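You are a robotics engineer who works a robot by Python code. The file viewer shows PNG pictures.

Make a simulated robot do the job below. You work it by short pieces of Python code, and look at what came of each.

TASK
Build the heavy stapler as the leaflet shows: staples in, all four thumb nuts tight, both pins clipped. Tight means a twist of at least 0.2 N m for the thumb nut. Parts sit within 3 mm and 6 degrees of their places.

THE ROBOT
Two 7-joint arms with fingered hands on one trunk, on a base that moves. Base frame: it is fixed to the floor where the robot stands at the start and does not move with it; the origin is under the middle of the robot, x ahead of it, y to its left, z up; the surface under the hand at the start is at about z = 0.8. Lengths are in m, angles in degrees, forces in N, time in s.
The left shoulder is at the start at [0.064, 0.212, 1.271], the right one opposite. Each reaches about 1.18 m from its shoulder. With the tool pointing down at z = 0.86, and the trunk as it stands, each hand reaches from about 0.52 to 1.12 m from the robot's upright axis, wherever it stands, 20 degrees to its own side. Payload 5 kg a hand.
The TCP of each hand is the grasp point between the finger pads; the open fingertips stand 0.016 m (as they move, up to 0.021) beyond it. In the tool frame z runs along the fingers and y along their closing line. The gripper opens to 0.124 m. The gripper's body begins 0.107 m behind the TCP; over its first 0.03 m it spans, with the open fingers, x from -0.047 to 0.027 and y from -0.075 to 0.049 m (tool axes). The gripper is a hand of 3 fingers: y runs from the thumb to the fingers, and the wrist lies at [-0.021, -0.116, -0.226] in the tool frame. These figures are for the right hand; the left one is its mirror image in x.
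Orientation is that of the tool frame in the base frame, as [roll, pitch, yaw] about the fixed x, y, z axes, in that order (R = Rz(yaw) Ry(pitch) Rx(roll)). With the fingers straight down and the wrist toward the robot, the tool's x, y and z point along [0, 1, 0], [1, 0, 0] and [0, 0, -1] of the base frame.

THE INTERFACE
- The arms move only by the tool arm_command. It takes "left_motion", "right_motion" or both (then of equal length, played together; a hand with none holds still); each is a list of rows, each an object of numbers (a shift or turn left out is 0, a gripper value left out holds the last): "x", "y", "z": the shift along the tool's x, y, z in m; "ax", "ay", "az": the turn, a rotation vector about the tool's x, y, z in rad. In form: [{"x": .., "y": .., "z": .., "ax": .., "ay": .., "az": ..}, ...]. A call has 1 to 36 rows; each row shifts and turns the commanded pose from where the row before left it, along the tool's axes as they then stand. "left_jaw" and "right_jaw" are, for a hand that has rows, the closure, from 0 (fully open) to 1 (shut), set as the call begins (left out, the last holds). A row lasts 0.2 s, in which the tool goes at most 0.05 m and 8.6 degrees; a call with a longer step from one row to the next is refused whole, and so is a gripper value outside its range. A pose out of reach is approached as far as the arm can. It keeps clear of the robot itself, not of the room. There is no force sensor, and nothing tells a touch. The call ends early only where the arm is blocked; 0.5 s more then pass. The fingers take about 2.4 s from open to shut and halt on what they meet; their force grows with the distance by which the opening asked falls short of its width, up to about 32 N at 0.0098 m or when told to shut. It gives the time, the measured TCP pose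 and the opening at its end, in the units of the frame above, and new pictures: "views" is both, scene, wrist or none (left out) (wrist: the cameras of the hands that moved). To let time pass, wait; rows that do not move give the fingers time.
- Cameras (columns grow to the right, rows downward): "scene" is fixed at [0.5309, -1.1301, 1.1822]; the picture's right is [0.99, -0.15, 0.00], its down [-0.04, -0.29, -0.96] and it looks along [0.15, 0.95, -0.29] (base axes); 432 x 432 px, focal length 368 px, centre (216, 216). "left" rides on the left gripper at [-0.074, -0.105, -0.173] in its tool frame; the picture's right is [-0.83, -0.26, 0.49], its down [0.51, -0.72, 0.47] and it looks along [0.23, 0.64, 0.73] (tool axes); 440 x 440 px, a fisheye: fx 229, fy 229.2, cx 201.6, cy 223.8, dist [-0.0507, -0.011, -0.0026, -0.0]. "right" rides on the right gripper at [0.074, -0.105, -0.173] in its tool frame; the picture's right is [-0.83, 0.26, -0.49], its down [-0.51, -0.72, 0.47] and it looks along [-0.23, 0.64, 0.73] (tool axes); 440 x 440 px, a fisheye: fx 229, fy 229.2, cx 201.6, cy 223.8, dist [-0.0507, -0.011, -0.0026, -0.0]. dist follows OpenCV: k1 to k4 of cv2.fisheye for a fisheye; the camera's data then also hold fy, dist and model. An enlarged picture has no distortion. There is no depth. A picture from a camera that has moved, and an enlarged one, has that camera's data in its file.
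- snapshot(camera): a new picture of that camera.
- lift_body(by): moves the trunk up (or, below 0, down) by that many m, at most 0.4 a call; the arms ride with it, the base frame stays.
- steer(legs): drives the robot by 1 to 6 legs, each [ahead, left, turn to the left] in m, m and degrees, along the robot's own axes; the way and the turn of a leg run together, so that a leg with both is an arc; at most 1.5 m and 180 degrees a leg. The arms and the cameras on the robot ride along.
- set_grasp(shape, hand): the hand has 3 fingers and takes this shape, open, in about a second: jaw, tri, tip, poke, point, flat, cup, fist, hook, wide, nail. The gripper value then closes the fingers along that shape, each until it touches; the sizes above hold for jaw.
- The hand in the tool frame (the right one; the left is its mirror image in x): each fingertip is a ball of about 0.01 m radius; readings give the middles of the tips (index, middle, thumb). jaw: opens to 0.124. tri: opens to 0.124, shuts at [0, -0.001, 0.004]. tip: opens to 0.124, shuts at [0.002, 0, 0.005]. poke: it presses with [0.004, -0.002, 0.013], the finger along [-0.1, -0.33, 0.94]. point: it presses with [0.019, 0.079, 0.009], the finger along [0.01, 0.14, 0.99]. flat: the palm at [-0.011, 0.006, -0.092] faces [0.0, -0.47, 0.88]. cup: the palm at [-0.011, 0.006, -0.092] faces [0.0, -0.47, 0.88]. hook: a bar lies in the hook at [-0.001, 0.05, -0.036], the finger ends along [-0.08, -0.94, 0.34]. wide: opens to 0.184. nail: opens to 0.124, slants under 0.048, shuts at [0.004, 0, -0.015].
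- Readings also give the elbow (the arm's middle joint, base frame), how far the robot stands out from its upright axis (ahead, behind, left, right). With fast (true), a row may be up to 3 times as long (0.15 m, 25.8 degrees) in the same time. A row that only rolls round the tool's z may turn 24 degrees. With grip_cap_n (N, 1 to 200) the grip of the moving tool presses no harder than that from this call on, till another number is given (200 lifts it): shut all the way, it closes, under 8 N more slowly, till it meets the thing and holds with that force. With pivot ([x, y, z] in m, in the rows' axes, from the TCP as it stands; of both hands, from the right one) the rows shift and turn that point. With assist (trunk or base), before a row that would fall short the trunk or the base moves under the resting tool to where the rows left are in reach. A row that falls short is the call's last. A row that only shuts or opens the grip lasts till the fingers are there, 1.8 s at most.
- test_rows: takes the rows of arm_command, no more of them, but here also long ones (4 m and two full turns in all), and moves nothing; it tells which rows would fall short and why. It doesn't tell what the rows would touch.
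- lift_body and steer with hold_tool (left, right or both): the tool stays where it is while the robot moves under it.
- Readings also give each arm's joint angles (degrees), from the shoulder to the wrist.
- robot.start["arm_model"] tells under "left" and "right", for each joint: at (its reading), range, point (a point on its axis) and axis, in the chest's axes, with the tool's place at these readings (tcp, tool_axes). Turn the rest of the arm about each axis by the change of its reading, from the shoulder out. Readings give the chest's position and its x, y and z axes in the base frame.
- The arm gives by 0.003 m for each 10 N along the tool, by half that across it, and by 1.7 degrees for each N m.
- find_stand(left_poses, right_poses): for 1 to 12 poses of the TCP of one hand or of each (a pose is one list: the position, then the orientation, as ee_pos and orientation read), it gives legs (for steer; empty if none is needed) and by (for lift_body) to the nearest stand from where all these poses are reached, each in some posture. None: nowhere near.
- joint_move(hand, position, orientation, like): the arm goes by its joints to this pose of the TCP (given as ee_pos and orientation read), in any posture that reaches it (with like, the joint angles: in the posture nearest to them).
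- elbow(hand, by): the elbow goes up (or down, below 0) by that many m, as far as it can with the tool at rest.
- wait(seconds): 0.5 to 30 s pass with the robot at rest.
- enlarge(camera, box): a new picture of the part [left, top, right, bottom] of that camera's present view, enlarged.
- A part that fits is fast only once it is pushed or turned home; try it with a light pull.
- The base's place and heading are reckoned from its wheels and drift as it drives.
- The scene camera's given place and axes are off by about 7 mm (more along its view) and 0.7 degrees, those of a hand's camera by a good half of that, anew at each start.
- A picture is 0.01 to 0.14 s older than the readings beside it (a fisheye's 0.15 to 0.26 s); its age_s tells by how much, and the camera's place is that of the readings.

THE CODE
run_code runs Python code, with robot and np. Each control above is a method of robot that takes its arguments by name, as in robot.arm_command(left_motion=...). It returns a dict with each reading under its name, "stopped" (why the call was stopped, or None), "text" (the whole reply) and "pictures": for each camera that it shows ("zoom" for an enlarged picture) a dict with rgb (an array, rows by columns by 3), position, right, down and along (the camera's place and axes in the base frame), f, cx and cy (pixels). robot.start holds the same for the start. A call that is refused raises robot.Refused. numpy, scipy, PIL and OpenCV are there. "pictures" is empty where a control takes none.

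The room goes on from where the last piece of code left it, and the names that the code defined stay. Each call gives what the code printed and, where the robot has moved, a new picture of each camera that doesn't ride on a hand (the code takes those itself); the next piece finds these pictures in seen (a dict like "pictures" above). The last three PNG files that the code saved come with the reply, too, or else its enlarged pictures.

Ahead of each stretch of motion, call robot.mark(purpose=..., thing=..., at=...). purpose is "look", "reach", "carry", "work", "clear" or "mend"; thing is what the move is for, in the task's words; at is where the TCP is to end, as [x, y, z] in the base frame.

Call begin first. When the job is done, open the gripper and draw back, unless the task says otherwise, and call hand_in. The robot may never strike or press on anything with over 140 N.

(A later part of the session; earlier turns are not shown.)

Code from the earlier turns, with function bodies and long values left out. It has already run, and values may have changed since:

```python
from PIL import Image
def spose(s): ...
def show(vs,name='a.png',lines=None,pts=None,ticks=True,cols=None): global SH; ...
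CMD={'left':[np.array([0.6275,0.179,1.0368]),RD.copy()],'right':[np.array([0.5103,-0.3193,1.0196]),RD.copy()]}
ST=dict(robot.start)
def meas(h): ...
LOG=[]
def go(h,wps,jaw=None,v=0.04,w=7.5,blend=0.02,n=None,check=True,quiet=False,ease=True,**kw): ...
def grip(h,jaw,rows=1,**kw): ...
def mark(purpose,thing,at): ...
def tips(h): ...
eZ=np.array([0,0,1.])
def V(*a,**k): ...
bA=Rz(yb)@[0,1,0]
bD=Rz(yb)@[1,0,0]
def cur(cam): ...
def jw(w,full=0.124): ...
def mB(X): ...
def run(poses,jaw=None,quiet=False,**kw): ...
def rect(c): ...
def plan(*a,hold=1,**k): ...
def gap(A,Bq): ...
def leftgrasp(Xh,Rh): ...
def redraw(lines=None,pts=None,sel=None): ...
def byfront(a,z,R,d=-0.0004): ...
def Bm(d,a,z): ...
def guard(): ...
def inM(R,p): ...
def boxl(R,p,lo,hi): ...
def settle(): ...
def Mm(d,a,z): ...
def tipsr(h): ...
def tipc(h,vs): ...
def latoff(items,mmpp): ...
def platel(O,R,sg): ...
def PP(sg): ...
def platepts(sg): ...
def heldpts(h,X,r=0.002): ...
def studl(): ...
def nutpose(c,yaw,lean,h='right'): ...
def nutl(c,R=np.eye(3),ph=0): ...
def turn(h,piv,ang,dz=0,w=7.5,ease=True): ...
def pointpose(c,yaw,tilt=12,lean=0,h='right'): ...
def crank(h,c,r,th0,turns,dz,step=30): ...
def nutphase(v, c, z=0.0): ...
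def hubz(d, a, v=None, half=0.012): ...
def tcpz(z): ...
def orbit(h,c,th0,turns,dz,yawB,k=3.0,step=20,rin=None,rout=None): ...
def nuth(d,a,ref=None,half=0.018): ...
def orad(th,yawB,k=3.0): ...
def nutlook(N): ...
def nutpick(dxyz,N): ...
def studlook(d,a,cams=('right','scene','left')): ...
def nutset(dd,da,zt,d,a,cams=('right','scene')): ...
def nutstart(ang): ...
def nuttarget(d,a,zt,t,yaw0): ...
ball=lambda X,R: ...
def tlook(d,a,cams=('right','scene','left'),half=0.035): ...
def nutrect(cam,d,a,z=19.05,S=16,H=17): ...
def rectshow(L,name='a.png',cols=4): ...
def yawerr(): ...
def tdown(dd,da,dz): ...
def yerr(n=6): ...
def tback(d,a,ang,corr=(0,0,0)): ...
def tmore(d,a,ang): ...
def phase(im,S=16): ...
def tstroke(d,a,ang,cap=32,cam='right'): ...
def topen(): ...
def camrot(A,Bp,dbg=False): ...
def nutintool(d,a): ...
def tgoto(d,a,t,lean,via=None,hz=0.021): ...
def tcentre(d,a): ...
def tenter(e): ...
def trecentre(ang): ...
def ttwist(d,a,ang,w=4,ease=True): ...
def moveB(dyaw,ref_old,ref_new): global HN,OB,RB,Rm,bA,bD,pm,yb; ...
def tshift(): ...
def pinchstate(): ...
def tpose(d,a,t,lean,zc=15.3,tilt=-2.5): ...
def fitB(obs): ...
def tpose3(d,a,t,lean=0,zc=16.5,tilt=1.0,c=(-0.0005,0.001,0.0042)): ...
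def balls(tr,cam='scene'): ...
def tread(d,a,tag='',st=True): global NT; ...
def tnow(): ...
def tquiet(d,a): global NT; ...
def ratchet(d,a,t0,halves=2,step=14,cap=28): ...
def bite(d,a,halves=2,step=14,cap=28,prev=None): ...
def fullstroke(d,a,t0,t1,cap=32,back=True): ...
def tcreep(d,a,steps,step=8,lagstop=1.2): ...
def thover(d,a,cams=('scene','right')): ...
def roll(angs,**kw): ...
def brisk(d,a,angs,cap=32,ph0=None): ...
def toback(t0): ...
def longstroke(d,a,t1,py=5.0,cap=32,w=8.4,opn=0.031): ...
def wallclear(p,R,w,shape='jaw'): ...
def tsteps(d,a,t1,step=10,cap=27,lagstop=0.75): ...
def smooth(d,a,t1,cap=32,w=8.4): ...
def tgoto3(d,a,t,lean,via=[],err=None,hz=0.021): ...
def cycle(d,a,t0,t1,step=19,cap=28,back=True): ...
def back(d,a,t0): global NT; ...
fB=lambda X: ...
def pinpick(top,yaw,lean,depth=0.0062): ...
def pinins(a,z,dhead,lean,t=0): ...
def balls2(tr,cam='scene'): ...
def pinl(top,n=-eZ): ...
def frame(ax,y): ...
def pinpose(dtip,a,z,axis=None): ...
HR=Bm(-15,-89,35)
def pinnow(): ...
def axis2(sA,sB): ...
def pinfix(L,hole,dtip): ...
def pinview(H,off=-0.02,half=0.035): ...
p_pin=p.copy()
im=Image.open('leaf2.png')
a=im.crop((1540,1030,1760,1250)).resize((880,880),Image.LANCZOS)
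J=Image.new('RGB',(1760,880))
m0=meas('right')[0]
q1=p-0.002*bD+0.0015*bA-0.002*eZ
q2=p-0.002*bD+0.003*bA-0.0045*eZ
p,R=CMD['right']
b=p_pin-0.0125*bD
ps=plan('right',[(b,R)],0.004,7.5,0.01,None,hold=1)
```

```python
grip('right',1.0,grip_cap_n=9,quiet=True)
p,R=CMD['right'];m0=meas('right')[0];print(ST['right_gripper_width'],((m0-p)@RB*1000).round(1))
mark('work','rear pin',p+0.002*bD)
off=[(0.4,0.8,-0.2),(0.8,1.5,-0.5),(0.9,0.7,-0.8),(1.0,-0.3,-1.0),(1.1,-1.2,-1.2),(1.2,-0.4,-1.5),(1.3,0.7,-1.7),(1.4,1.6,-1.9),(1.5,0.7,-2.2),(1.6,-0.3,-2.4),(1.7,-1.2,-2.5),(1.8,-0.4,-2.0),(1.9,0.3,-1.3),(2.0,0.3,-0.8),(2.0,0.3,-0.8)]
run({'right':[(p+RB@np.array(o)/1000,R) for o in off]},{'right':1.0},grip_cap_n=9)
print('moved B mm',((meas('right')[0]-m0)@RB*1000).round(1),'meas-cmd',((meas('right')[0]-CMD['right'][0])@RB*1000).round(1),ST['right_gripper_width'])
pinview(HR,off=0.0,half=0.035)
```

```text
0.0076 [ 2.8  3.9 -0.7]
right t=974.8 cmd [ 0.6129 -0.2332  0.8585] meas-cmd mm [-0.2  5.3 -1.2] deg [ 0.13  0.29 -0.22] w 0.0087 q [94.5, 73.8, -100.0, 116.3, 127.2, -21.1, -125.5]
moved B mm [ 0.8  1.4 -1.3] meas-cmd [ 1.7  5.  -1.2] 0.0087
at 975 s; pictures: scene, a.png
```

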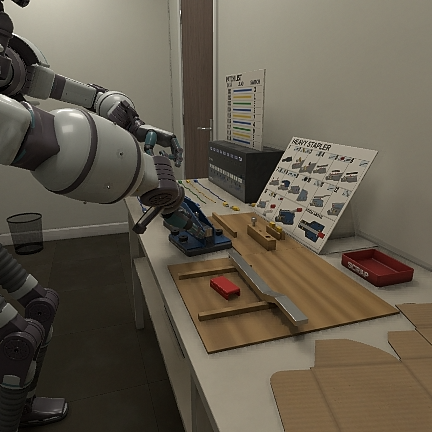

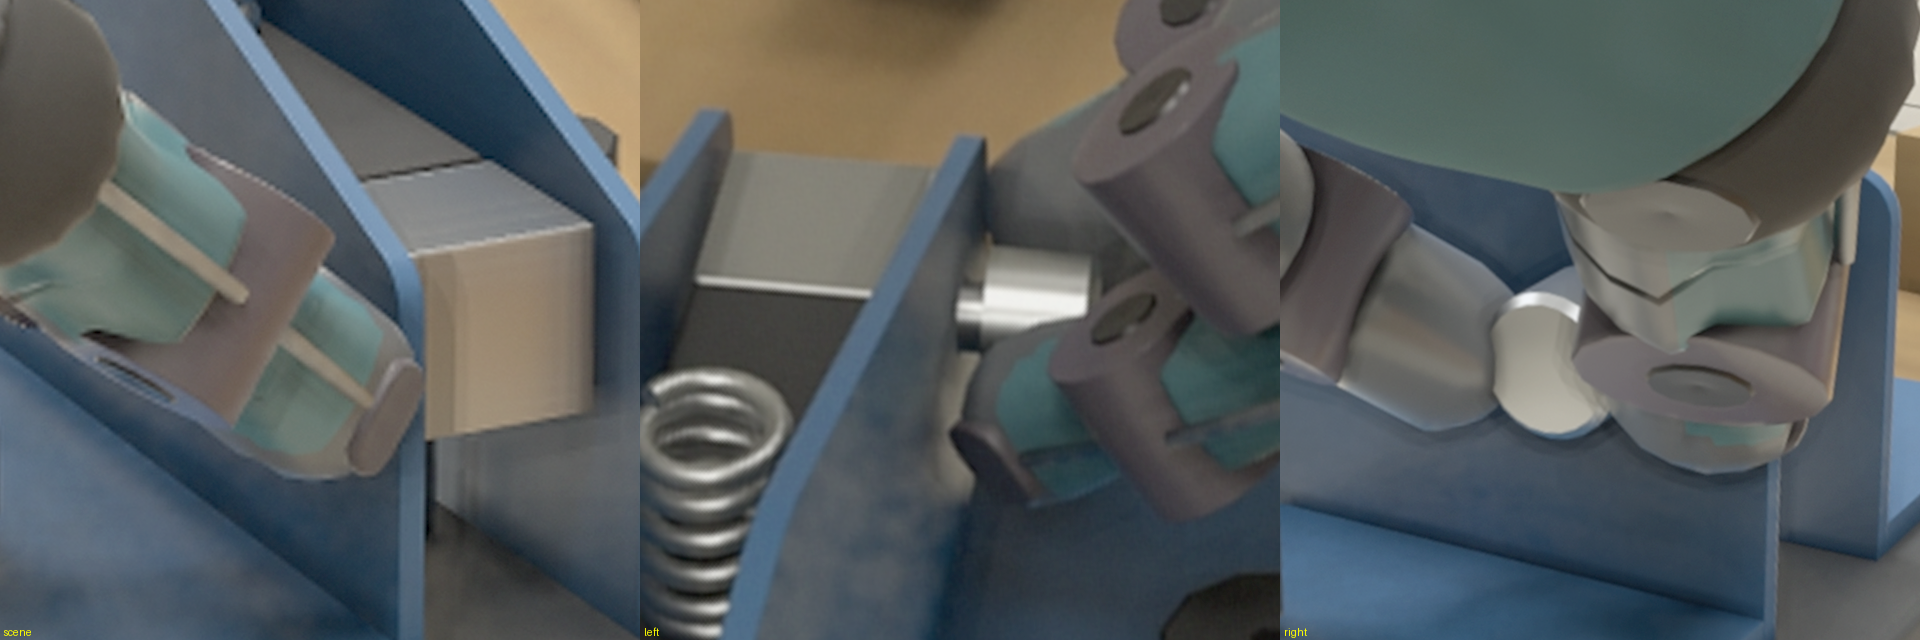

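```python
print(ST['right_fingertips'],mB(tips('right')))
show([V(c_,HR-0.008*bD,0.02,640) for c_ in('scene','left','right')],'a.png')
print(mB(spose(cur('right'))[1]))
for l in LOG[-10:]: print(l[0],mB(l[1]),mB(l[3]))
```

```text
[[0.0032, 0.0133, 0.0058], [-0.0116, -0.0028, -0.0718], [-0.0006, -0.0185, 0.0038]] [[ -27.3  -76.    32.8]
 [ -72.6  -93.5   97.2]
 [ -25.6 -107.8   36.7]]
[-210.6 -202.6  107.6]
right [-51.  -95.5  39.2] [-48.8 -91.4  37.5]
right [-33.5 -94.7  40.6] [-31.4 -90.   39.6]
right [-52.5 -94.7  40.6] [-49.6 -90.2  40.7]
right [-40.5 -94.7  40.6] [-40.9 -91.2  40. ]
right [-37.  -94.7  40.6] [-40.5 -91.3  40.1]
right [-39.  -91.7  36.1] [-40.8 -87.7  35.2]
right [-46.  -94.7  40.6] [-42.9 -90.2  39.8]
right [-32.7 -94.7  41.1] [-30.2 -91.1  39.9]
right [-32.7 -94.7  41.1] [-29.9 -90.7  40.3]
right [-30.7 -94.4  40.3] [-29.  -89.3  39. ]
at 975 s; pictures: a.png
```

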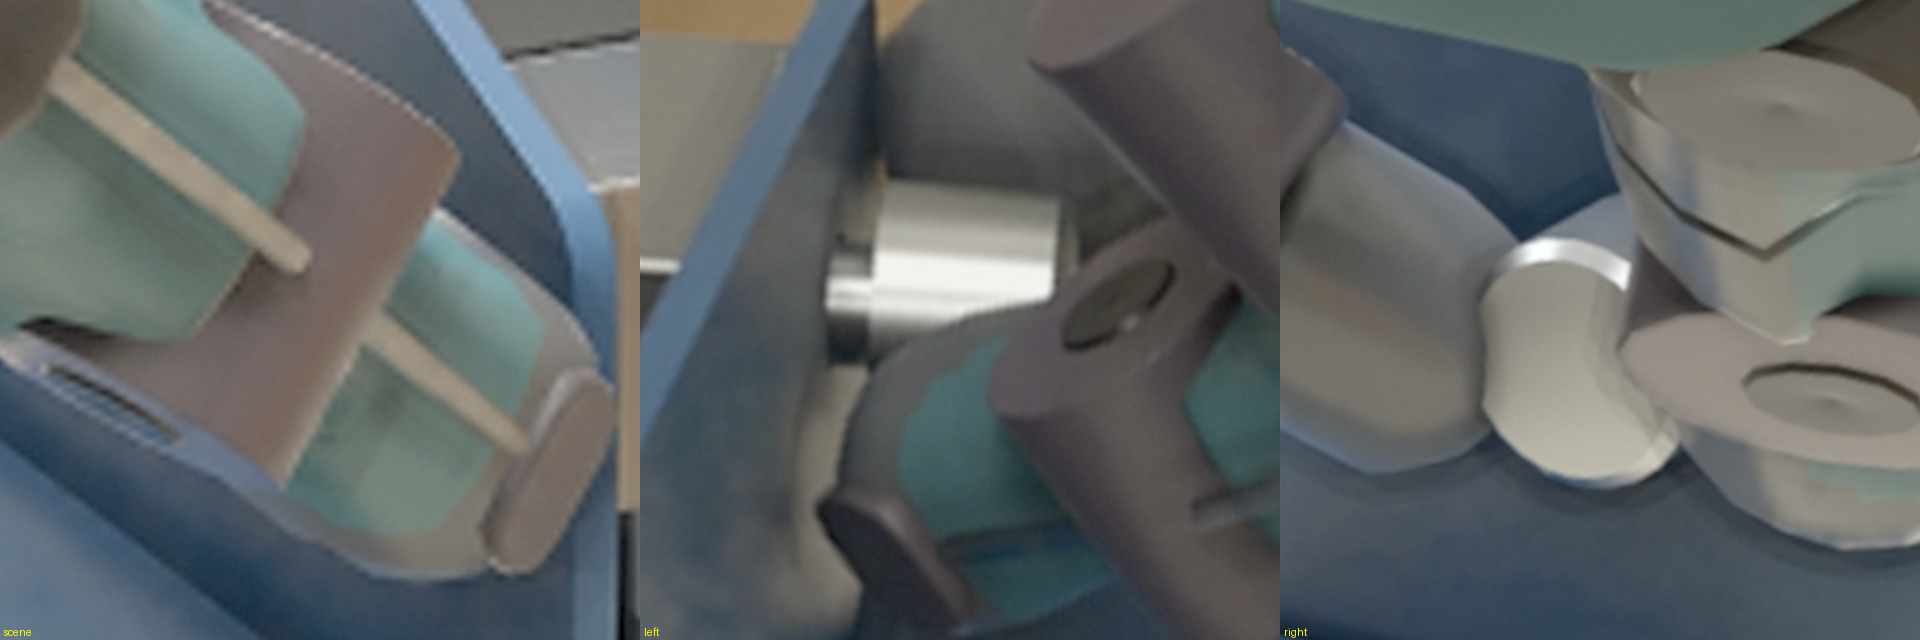

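```python
p,R=CMD['right'];m0=meas('right')[0]
v0=[V(c_,HR,0.03,640) for c_ in('scene','left')]
off=[(0.1,0.7,-0.3),(0.2,1.4,-0.7),(0.3,2.1,-1.1),(0.4,2.8,-1.5),(0.5,3.3,-2.0),(0.5,3.3,-2.0)]
run({'right':[(p+RB@np.array(o)/1000,R) for o in off]},{'right':1.0},grip_cap_n=9)
print('moved B mm',((meas('right')[0]-m0)@RB*1000).round(1),'meas-cmd',((meas('right')[0]-CMD['right'][0])@RB*1000).round(1),ST['right_gripper_width'])
print(ST['right_fingertips'],mB(tips('right')))
show(v0+[V(c_,HR,0.03,640) for c_ in('scene','left')],'a.png',cols=2)
```

```text
right t=976.1 cmd [ 0.6122 -0.2299  0.8565] meas-cmd mm [-0.8  3.2  0.4] deg [ 0.11 -0.04 -0.46] w 0.0086 q [94.4, 73.8, -100.2, 116.6, 126.6, -20.5, -125.2]
moved B mm [-0.8  1.6 -0.4] meas-cmd [0.4 3.3 0.4] 0.0086
[[0.0032, 0.012, 0.0049], [-0.0116, -0.0028, -0.0718], [0.0, -0.0183, 0.0043]] [[ -28.7  -75.7   33. ]
 [ -73.7  -91.6   96.6]
 [ -26.5 -106.    35.5]]
at 976 s; pictures: scene, a.png
```

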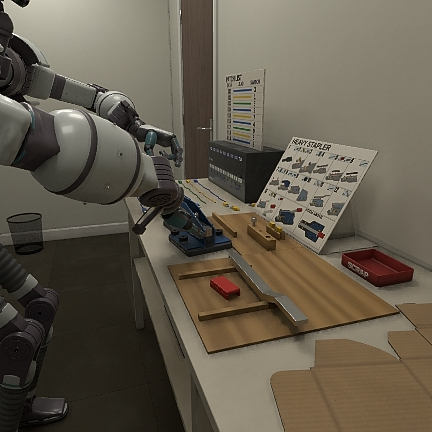

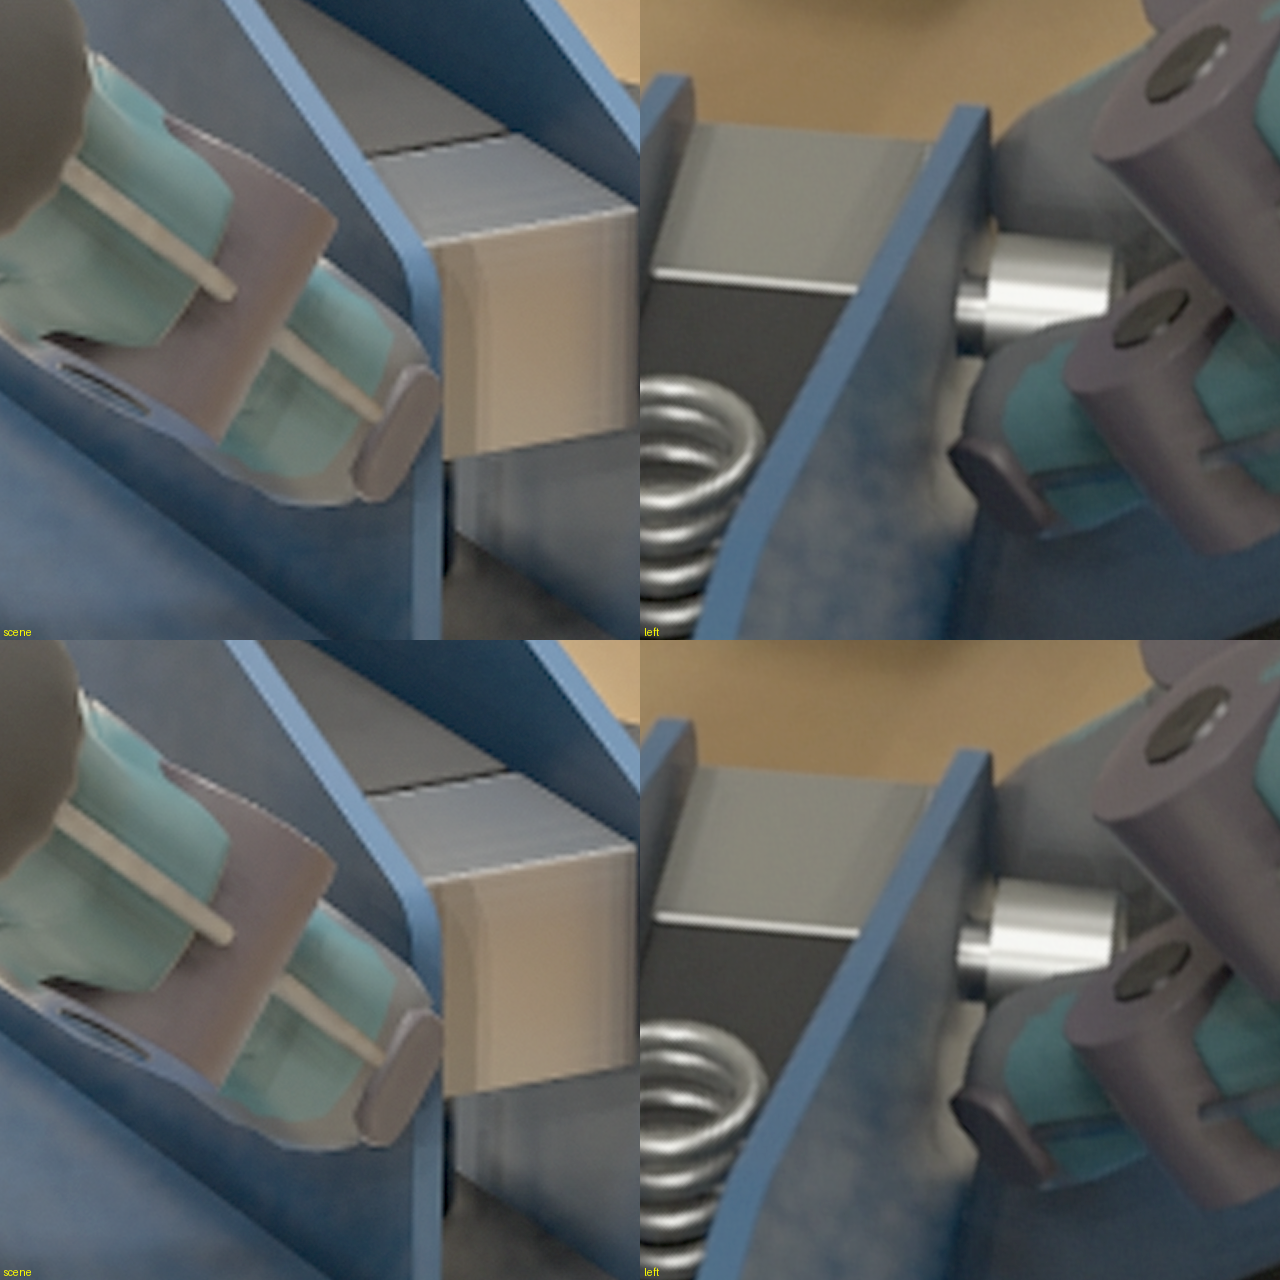

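```python
R=CMD['right'][1]
q=Bm(-36.8,-94.4,41.0)
mark('mend','rear pin',q)
ps=[tuple(CMD['right'])]+plan('right',[(q,R)],0.004,7.5,0.01,None,hold=1)
run({'right':ps},{'right':jw(0.021)},grip_cap_n=10,quiet=True)
grip('right',1.0,grip_cap_n=10,quiet=True)
print(((meas('right')[0]-CMD['right'][0])@RB*1000).round(1),ST['right_gripper_width'],ST['right_fingertips'],mB(tips('right')))
show([V(c_,HR,0.03,640) for c_ in('scene','left','right')],'a.png')
```

```text
[ 1.5  4.2 -1.2] 0.0152 [[0.003, 0.0149, 0.0043], [-0.013, -0.0037, -0.0675], [-0.0006, -0.0153, 0.0033]] [[ -34.6  -75.3   34.8]
 [ -75.   -95.1   95.9]
 [ -32.3 -105.4   37.9]]
at 979 s; pictures: scene, a.png
```

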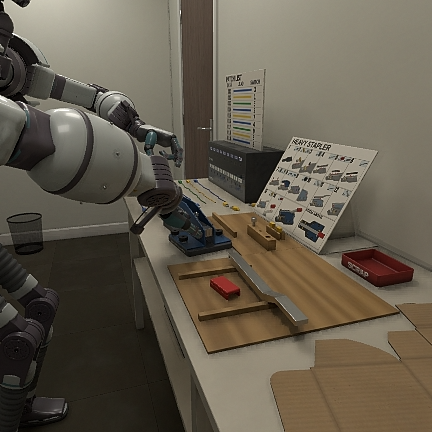

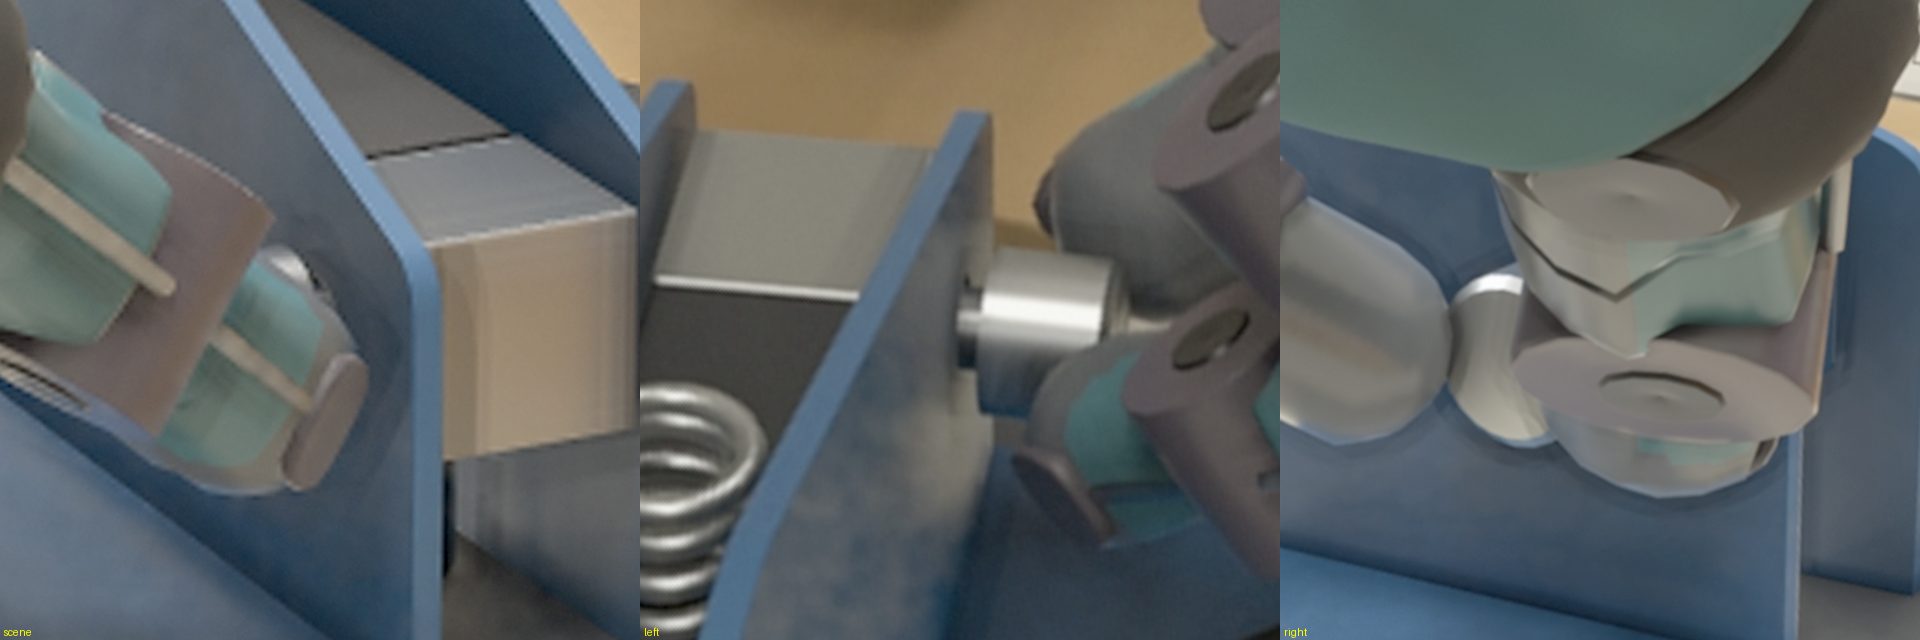

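```python
p,R=CMD['right'];m0=meas('right')[0]
v0=[V(c_,HR,0.03,640) for c_ in('scene','left')]
mark('work','rear pin',p+0.003*bD)
off=[(0.6,0.4,0.2),(1.1,1.0,0.5),(1.4,0.3,0.8),(1.6,-0.6,1.1),(1.8,-1.3,1.4),(2.0,-0.5,1.7),(2.2,0.4,2.0),(2.3,1.0,2.3),(2.4,0.3,2.6),(2.5,-0.5,2.8),(2.5,-0.5,2.8)]
run({'right':[(p+RB@np.array(o)/1000,R) for o in off]},{'right':1.0},grip_cap_n=10)
print('moved B mm',((meas('right')[0]-m0)@RB*1000).round(1),'meas-cmd',((meas('right')[0]-CMD['right'][0])@RB*1000).round(1),ST['right_gripper_width'])
print(ST['right_fingertips'],mB(tips('right')))
show(v0+[V(c_,HR,0.03,640) for c_ in('scene','left')],'a.png',cols=2)
```

```text
right t=981.8 cmd [ 0.6097 -0.2349  0.8621] meas-cmd mm [-1.   4.8 -1.9] deg [ 0.07  0.26 -0.09] w 0.0116 q [94.1, 74.5, -99.4, 116.9, 126.9, -21.6, -125.4]
moved B mm [1.8 0.2 2.1] meas-cmd [ 0.7  4.9 -1.9] 0.0116
[[0.003, 0.0139, 0.005], [-0.0122, -0.0042, -0.0661], [0.0008, -0.0144, 0.0029]] [[ -32.3  -76.    36.4]
 [ -72.5  -95.5   96.6]
 [ -31.7 -104.4   39.2]]
at 982 s; pictures: scene, a.png
```

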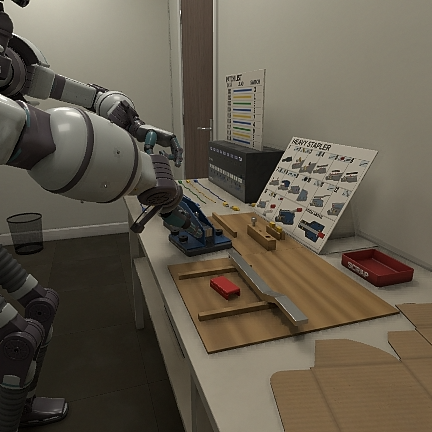

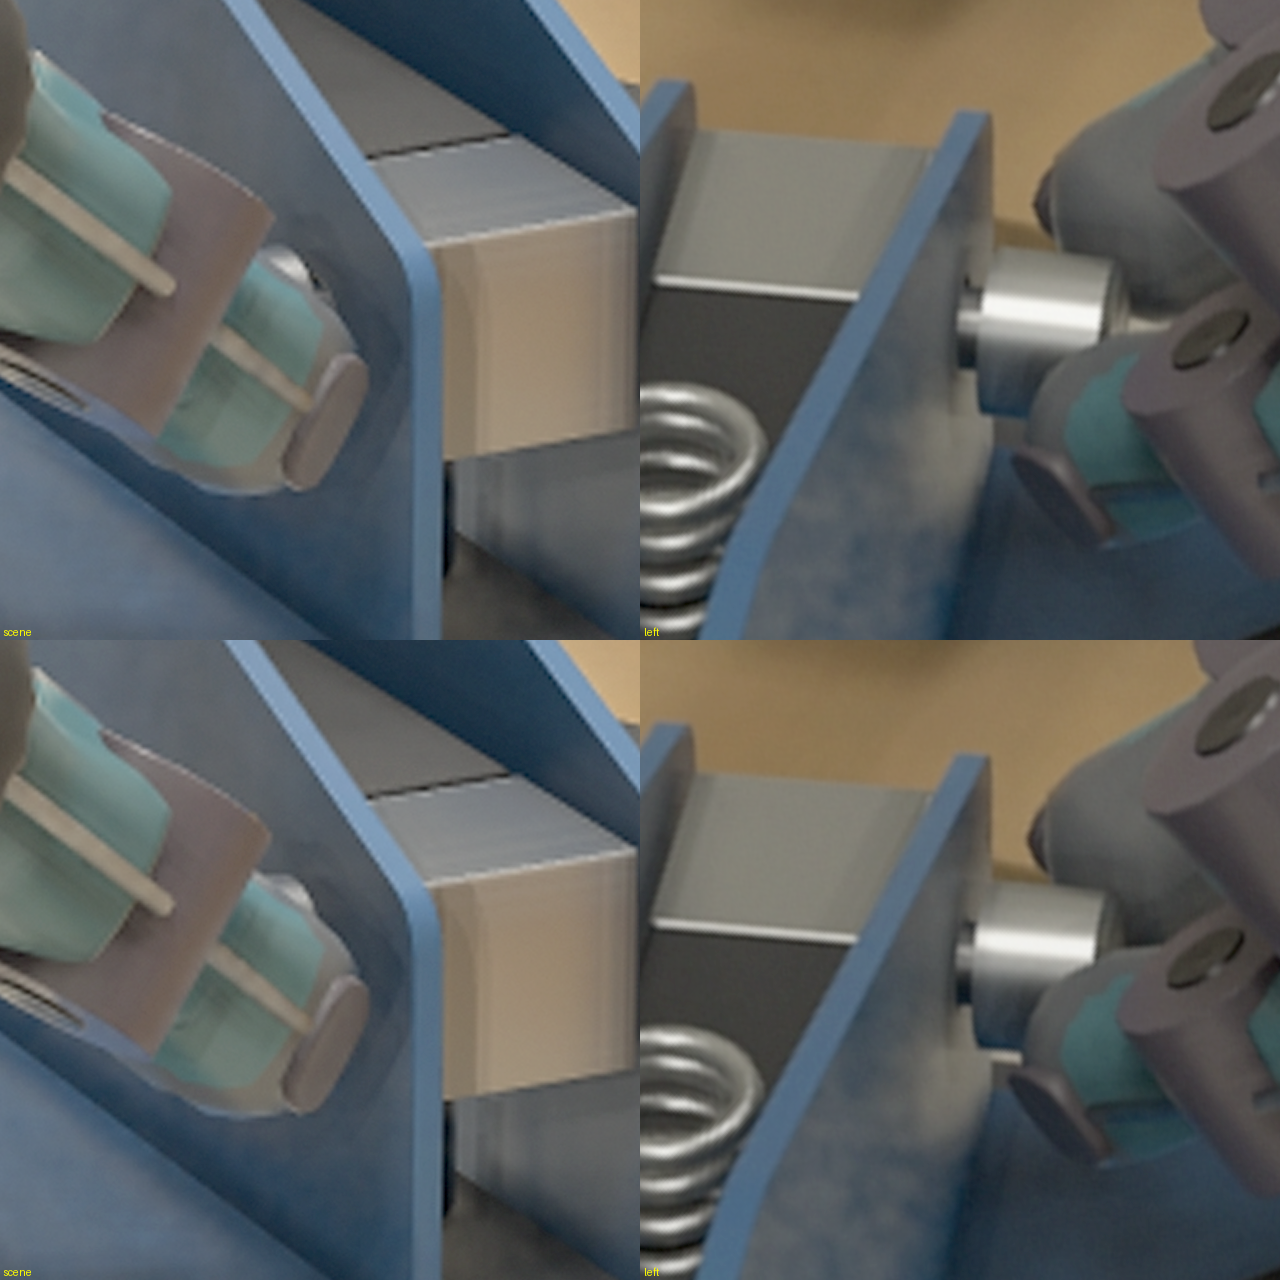

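```python
p,R=CMD['right'];m0=meas('right')[0]
v0=[V(c_,HR,0.03,640) for c_ in('scene','left')]
off=[(0.5,0.2,-0.3),(1.0,0.3,-0.6),(1.6,0.4,-0.9),(2.2,0.4,-1.1),(2.6,0.4,-1.2),(2.6,0.4,-1.2)]
run({'right':[(p+RB@np.array(o)/1000,R) for o in off]},{'right':1.0},grip_cap_n=10)
print('moved B mm',((meas('right')[0]-m0)@RB*1000).round(1),'meas-cmd',((meas('right')[0]-CMD['right'][0])@RB*1000).round(1),ST['right_gripper_width'])
print(ST['right_fingertips'],mB(tips('right')))
show(v0+[V(c_,HR,0.03,640) for c_ in('scene','left')],'a.png',cols=2)
```

```text
right t=983.1 cmd [ 0.612  -0.2337  0.8609] meas-cmd mm [-2.9  3.9 -1.2] deg [ 0.07  0.26 -0.09] w 0.0119 q [94.0, 74.3, -99.3, 116.7, 126.9, -21.7, -125.4]
moved B mm [ 0.5  0.1 -0.5] meas-cmd [-1.4  4.6 -1.2] 0.0119
[[0.0035, 0.015, 0.0051], [-0.0122, -0.0042, -0.0661], [0.0008, -0.0144, 0.0029]] [[ -32.1  -74.8   35.5]
 [ -72.1  -95.3   96.1]
 [ -31.3 -104.2   38.7]]
at 983 s; pictures: scene, a.png
```

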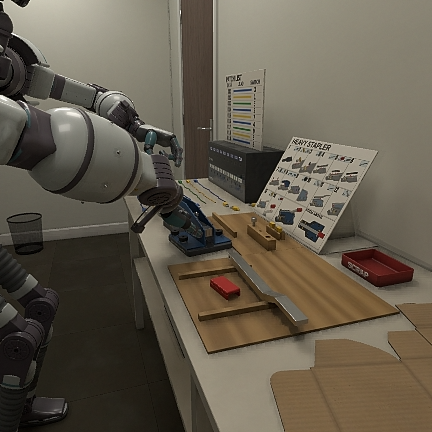

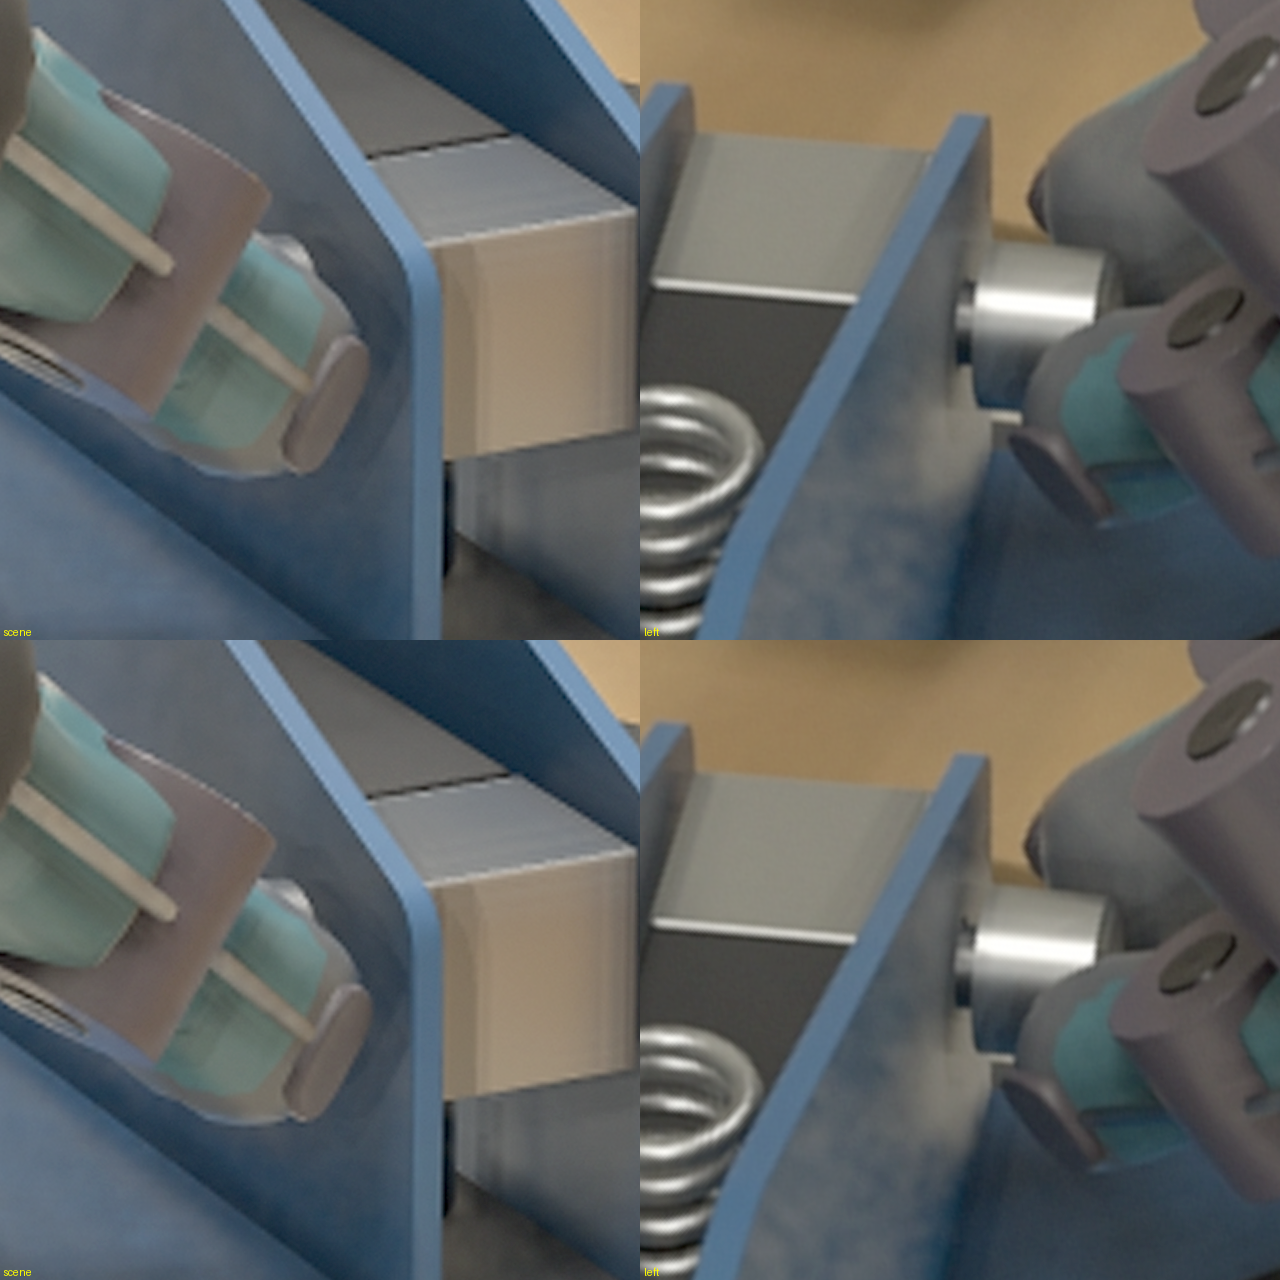

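```python
R=CMD['right'][1]
vA=[V(c_,HR,0.03,640) for c_ in('scene','left')]
q=Bm(-35.6,-93.6,41.0)
mark('mend','rear pin',q)
ps=plan('right',[(q,R)],0.003,7.5,0.01,None,hold=2)
run({'right':ps},{'right':jw(0.022)},grip_cap_n=10,quiet=True)
print(((meas('right')[0]-CMD['right'][0])@RB*1000).round(1),ST['right_gripper_width'],ST['right_fingertips'],mB(tips('right')))
vB=[V(c_,HR,0.03,640) for c_ in('scene','left','right')]
show(vA+vB[2:]+vB,'a.png',cols=3)
```

```text
[ 3.   4.5 -0.3] 0.0239 [[0.0024, 0.0194, 0.0057], [-0.0132, -0.0041, -0.0635], [-0.0002, -0.0224, 0.003]] [[ -30.5  -69.6   35.2]
 [ -69.2  -94.2   94.2]
 [ -29.9 -111.4   38.7]]
at 985 s; pictures: scene, a.png
```

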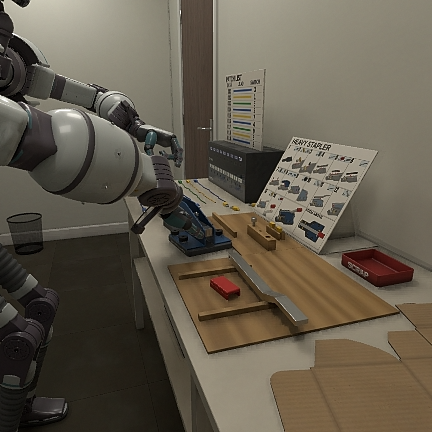

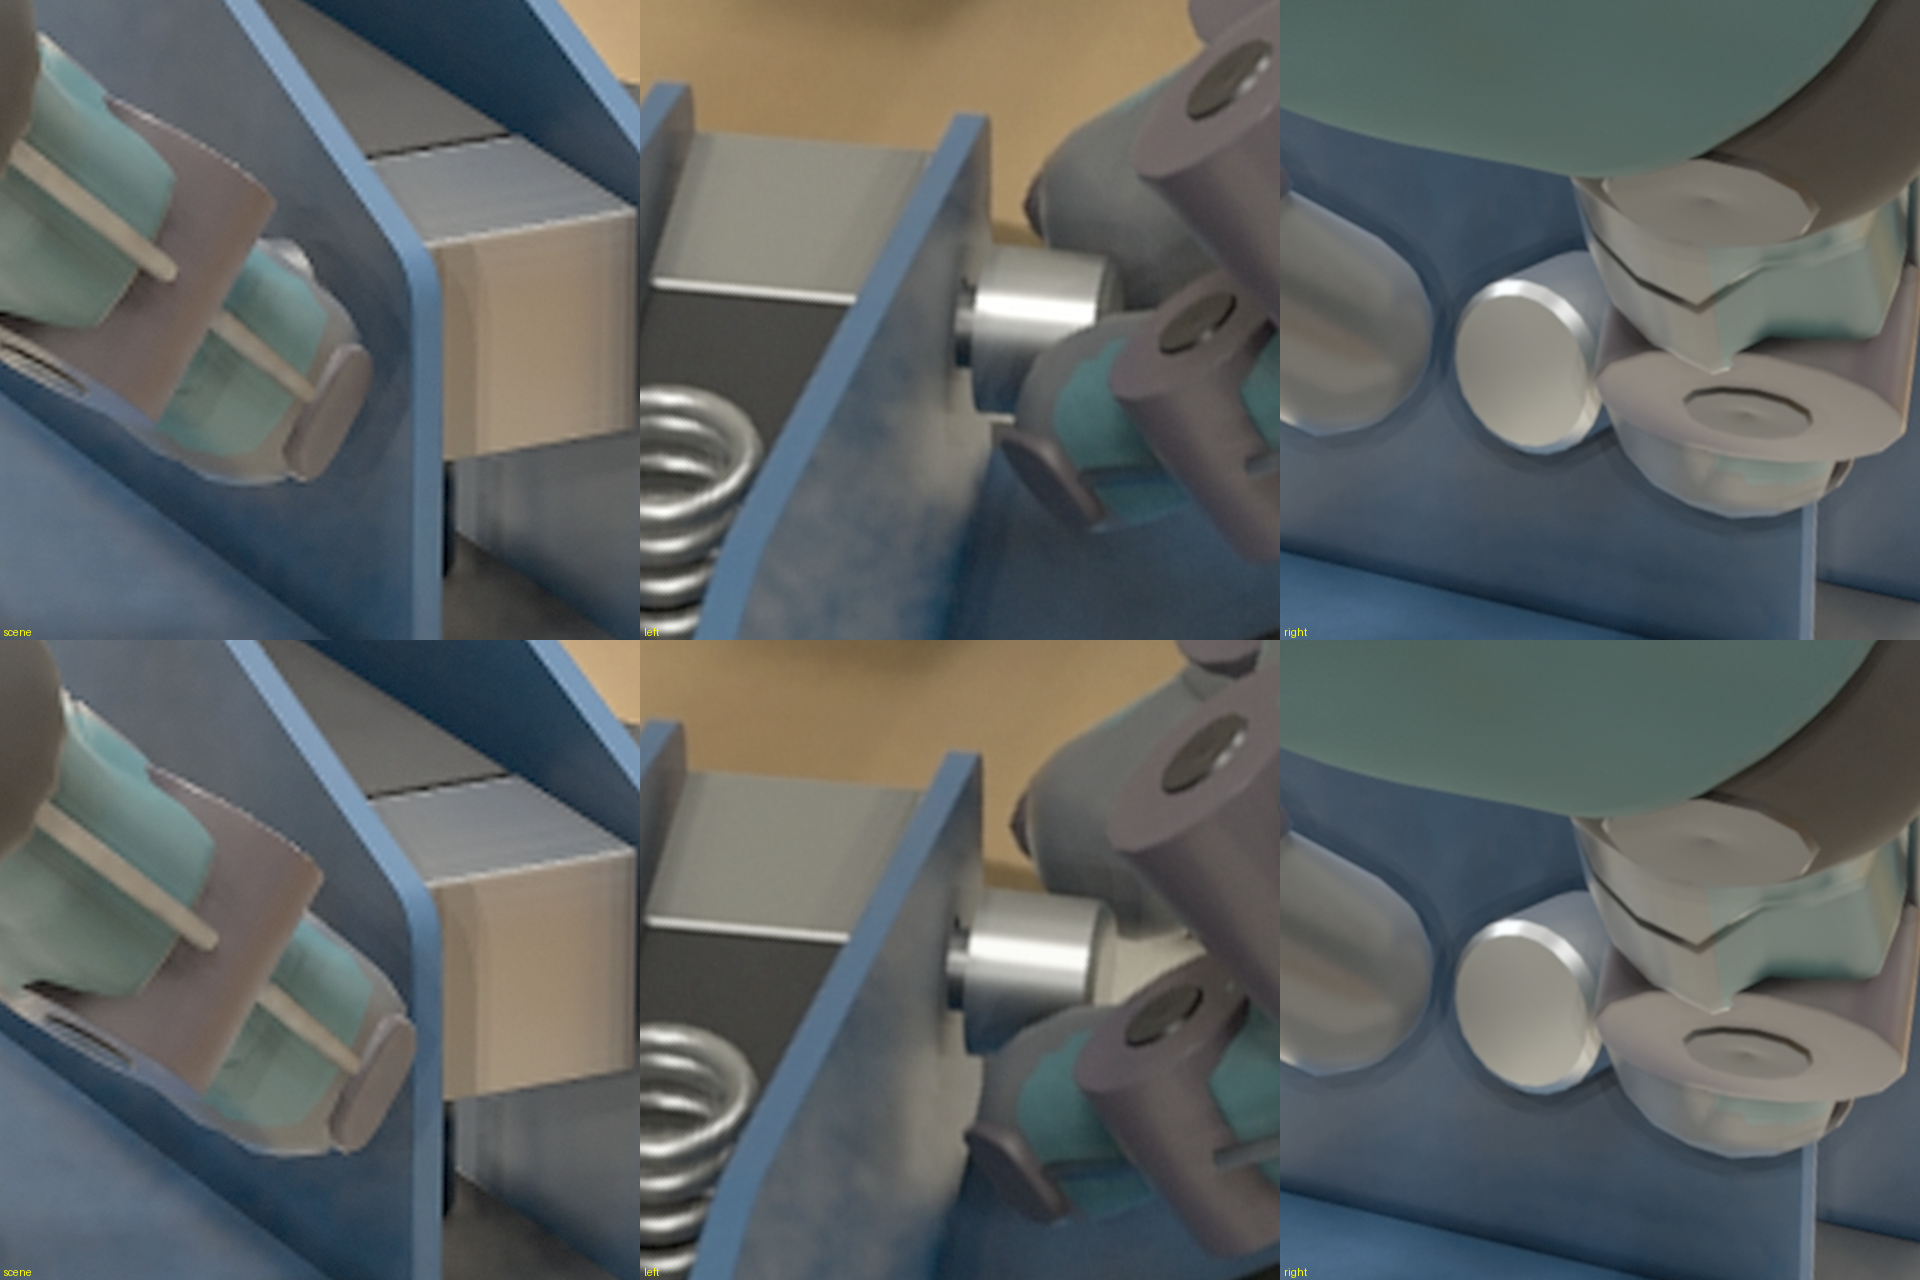

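```python
grip('right',1.0,grip_cap_n=9,quiet=True)
p,R=CMD['right'];m0=meas('right')[0];print(ST['right_gripper_width'],((m0-p)@RB*1000).round(1),mB(tips('right'))[[0,2]])
v0=[V(c_,HR,0.03,640) for c_ in('scene','left')]
mark('work','rear pin',p+0.002*bD)
off=[(0.5,0,0),(0.9,-0.3,-0.1),(1.0,-0.6,-0.2),(1.1,-0.9,-0.3),(1.2,-1.2,-0.4),(1.3,-1.5,-0.5),(1.4,-1.8,-0.5),(1.5,-2.1,-0.5),(1.6,-2.4,-0.5),(1.6,-2.4,-0.5)]
run({'right':[(p+RB@np.array(o)/1000,R) for o in off]},{'right':1.0},grip_cap_n=9)
print('moved B mm',((meas('right')[0]-m0)@RB*1000).round(1),'meas-cmd',((meas('right')[0]-CMD['right'][0])@RB*1000).round(1),ST['right_gripper_width'])
print(ST['right_fingertips'],mB(tips('right')))
show(v0+[V(c_,HR,0.03,640) for c_ in('scene','left')],'a.png',cols=2)
```

```text
0.01 [2.8 4.2 0. ] [[ -32.   -74.5   35.4]
 [ -30.4 -106.    38.5]]
right t=988.3 cmd [ 0.6104 -0.2359  0.8588] meas-cmd mm [ 0.6  4.9 -1.3] deg [ 0.04  0.15 -0.16] w 0.0114 q [93.3, 74.3, -98.7, 116.4, 127.3, -21.6, -126.1]
moved B mm [ 1.1 -2.2 -1.8] meas-cmd [ 2.3  4.3 -1.3] 0.0114
[[0.0018, 0.0159, 0.0047], [-0.0121, -0.0041, -0.0681], [-0.0007, -0.0141, 0.0032]] [[ -29.9  -75.7   34.8]
 [ -72.3  -96.9   95.2]
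 [ -28.7 -105.7   37.4]]
at 988 s; pictures: scene, a.png
```

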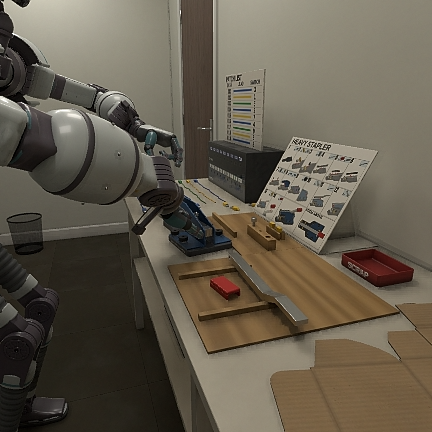

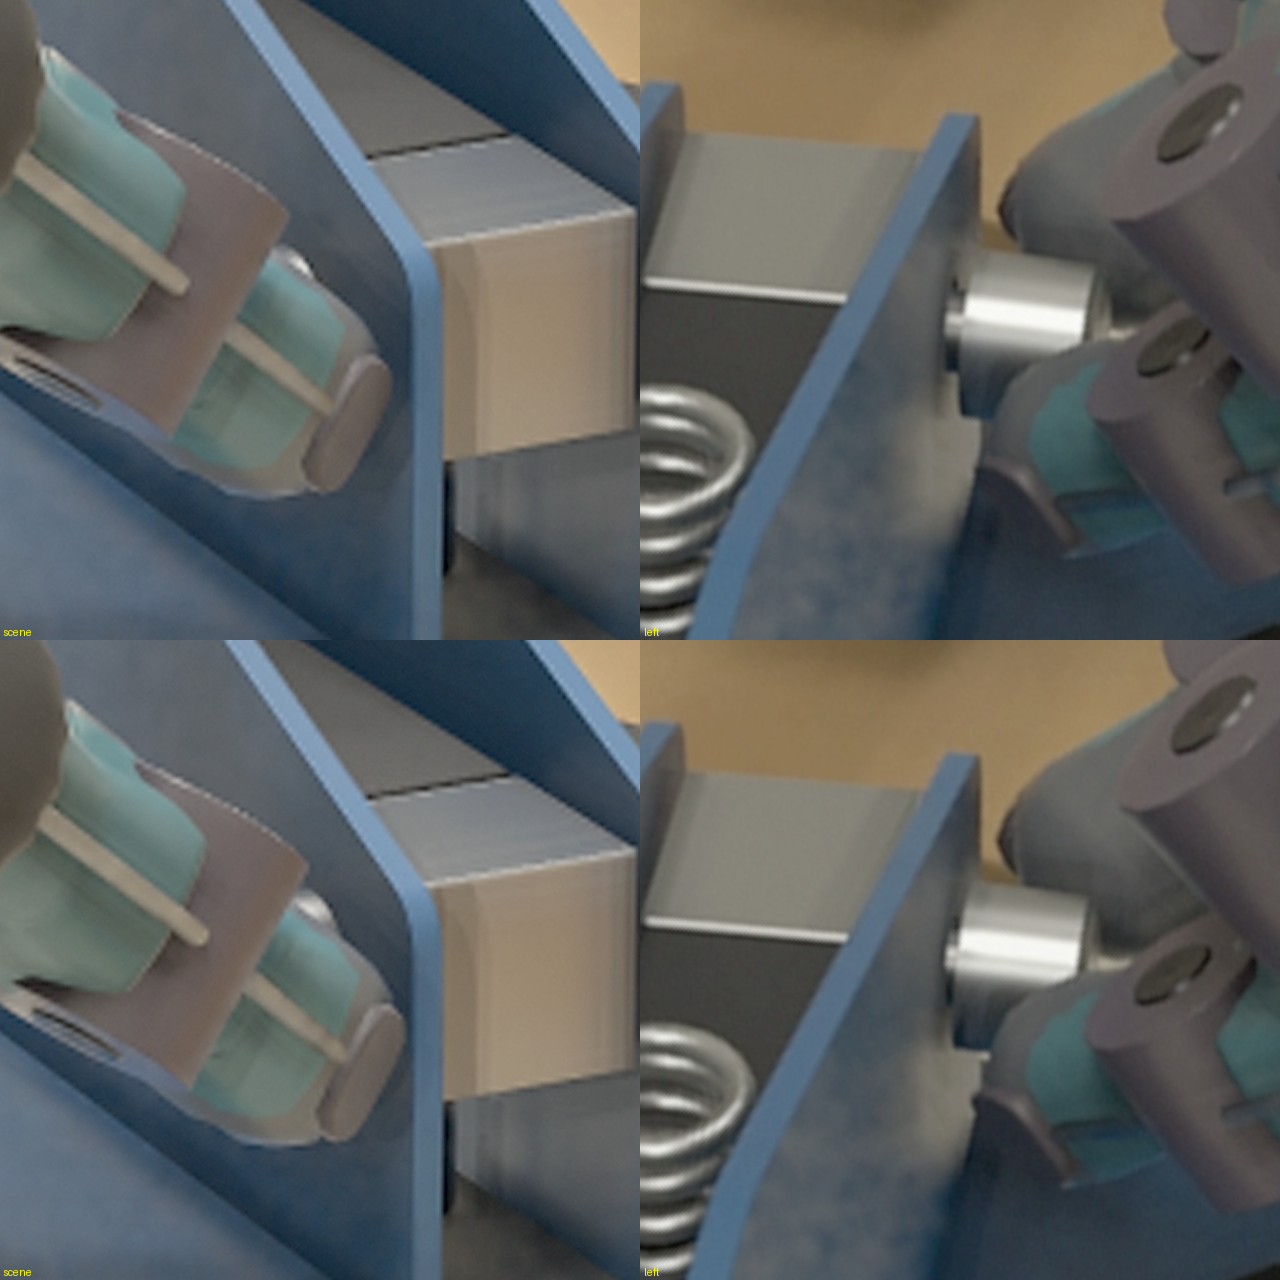

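```python
p,R=CMD['right'];m0=meas('right')[0]
v0=[V(c_,HR,0.03,640) for c_ in('scene','left')]
off=[(0.6,0,0),(1.2,0,0.1),(1.8,0,0.2),(2.2,0,0.2),(2.2,0,0.2)]
run({'right':[(p+RB@np.array(o)/1000,R) for o in off]},{'right':1.0},grip_cap_n=9)
print('moved B mm',((meas('right')[0]-m0)@RB*1000).round(1),'meas-cmd',((meas('right')[0]-CMD['right'][0])@RB*1000).round(1),ST['right_gripper_width'])
print(ST['right_fingertips'],mB(tips('right')))
show(v0+[V(c_,HR,0.03,640) for c_ in('scene','left')],'a.png',cols=2)
```

```text
right t=989.8 cmd [ 0.6124 -0.2351  0.859 ] meas-cmd mm [-1.2  4.1 -1. ] deg [ 0.04  0.15 -0.26] w 0.0125 q [93.4, 74.1, -98.7, 116.3, 127.1, -21.7, -125.7]
moved B mm [ 0.2 -0.1  0.5] meas-cmd [ 0.3  4.3 -1. ] 0.0125
[[0.0029, 0.015, 0.0049], [-0.0119, -0.0031, -0.0707], [0.0011, -0.0152, 0.0034]] [[ -30.3  -76.7   34.4]
 [ -74.2  -96.    97.3]
 [ -29.6 -106.9   36.5]]
at 990 s; pictures: scene, a.png
```

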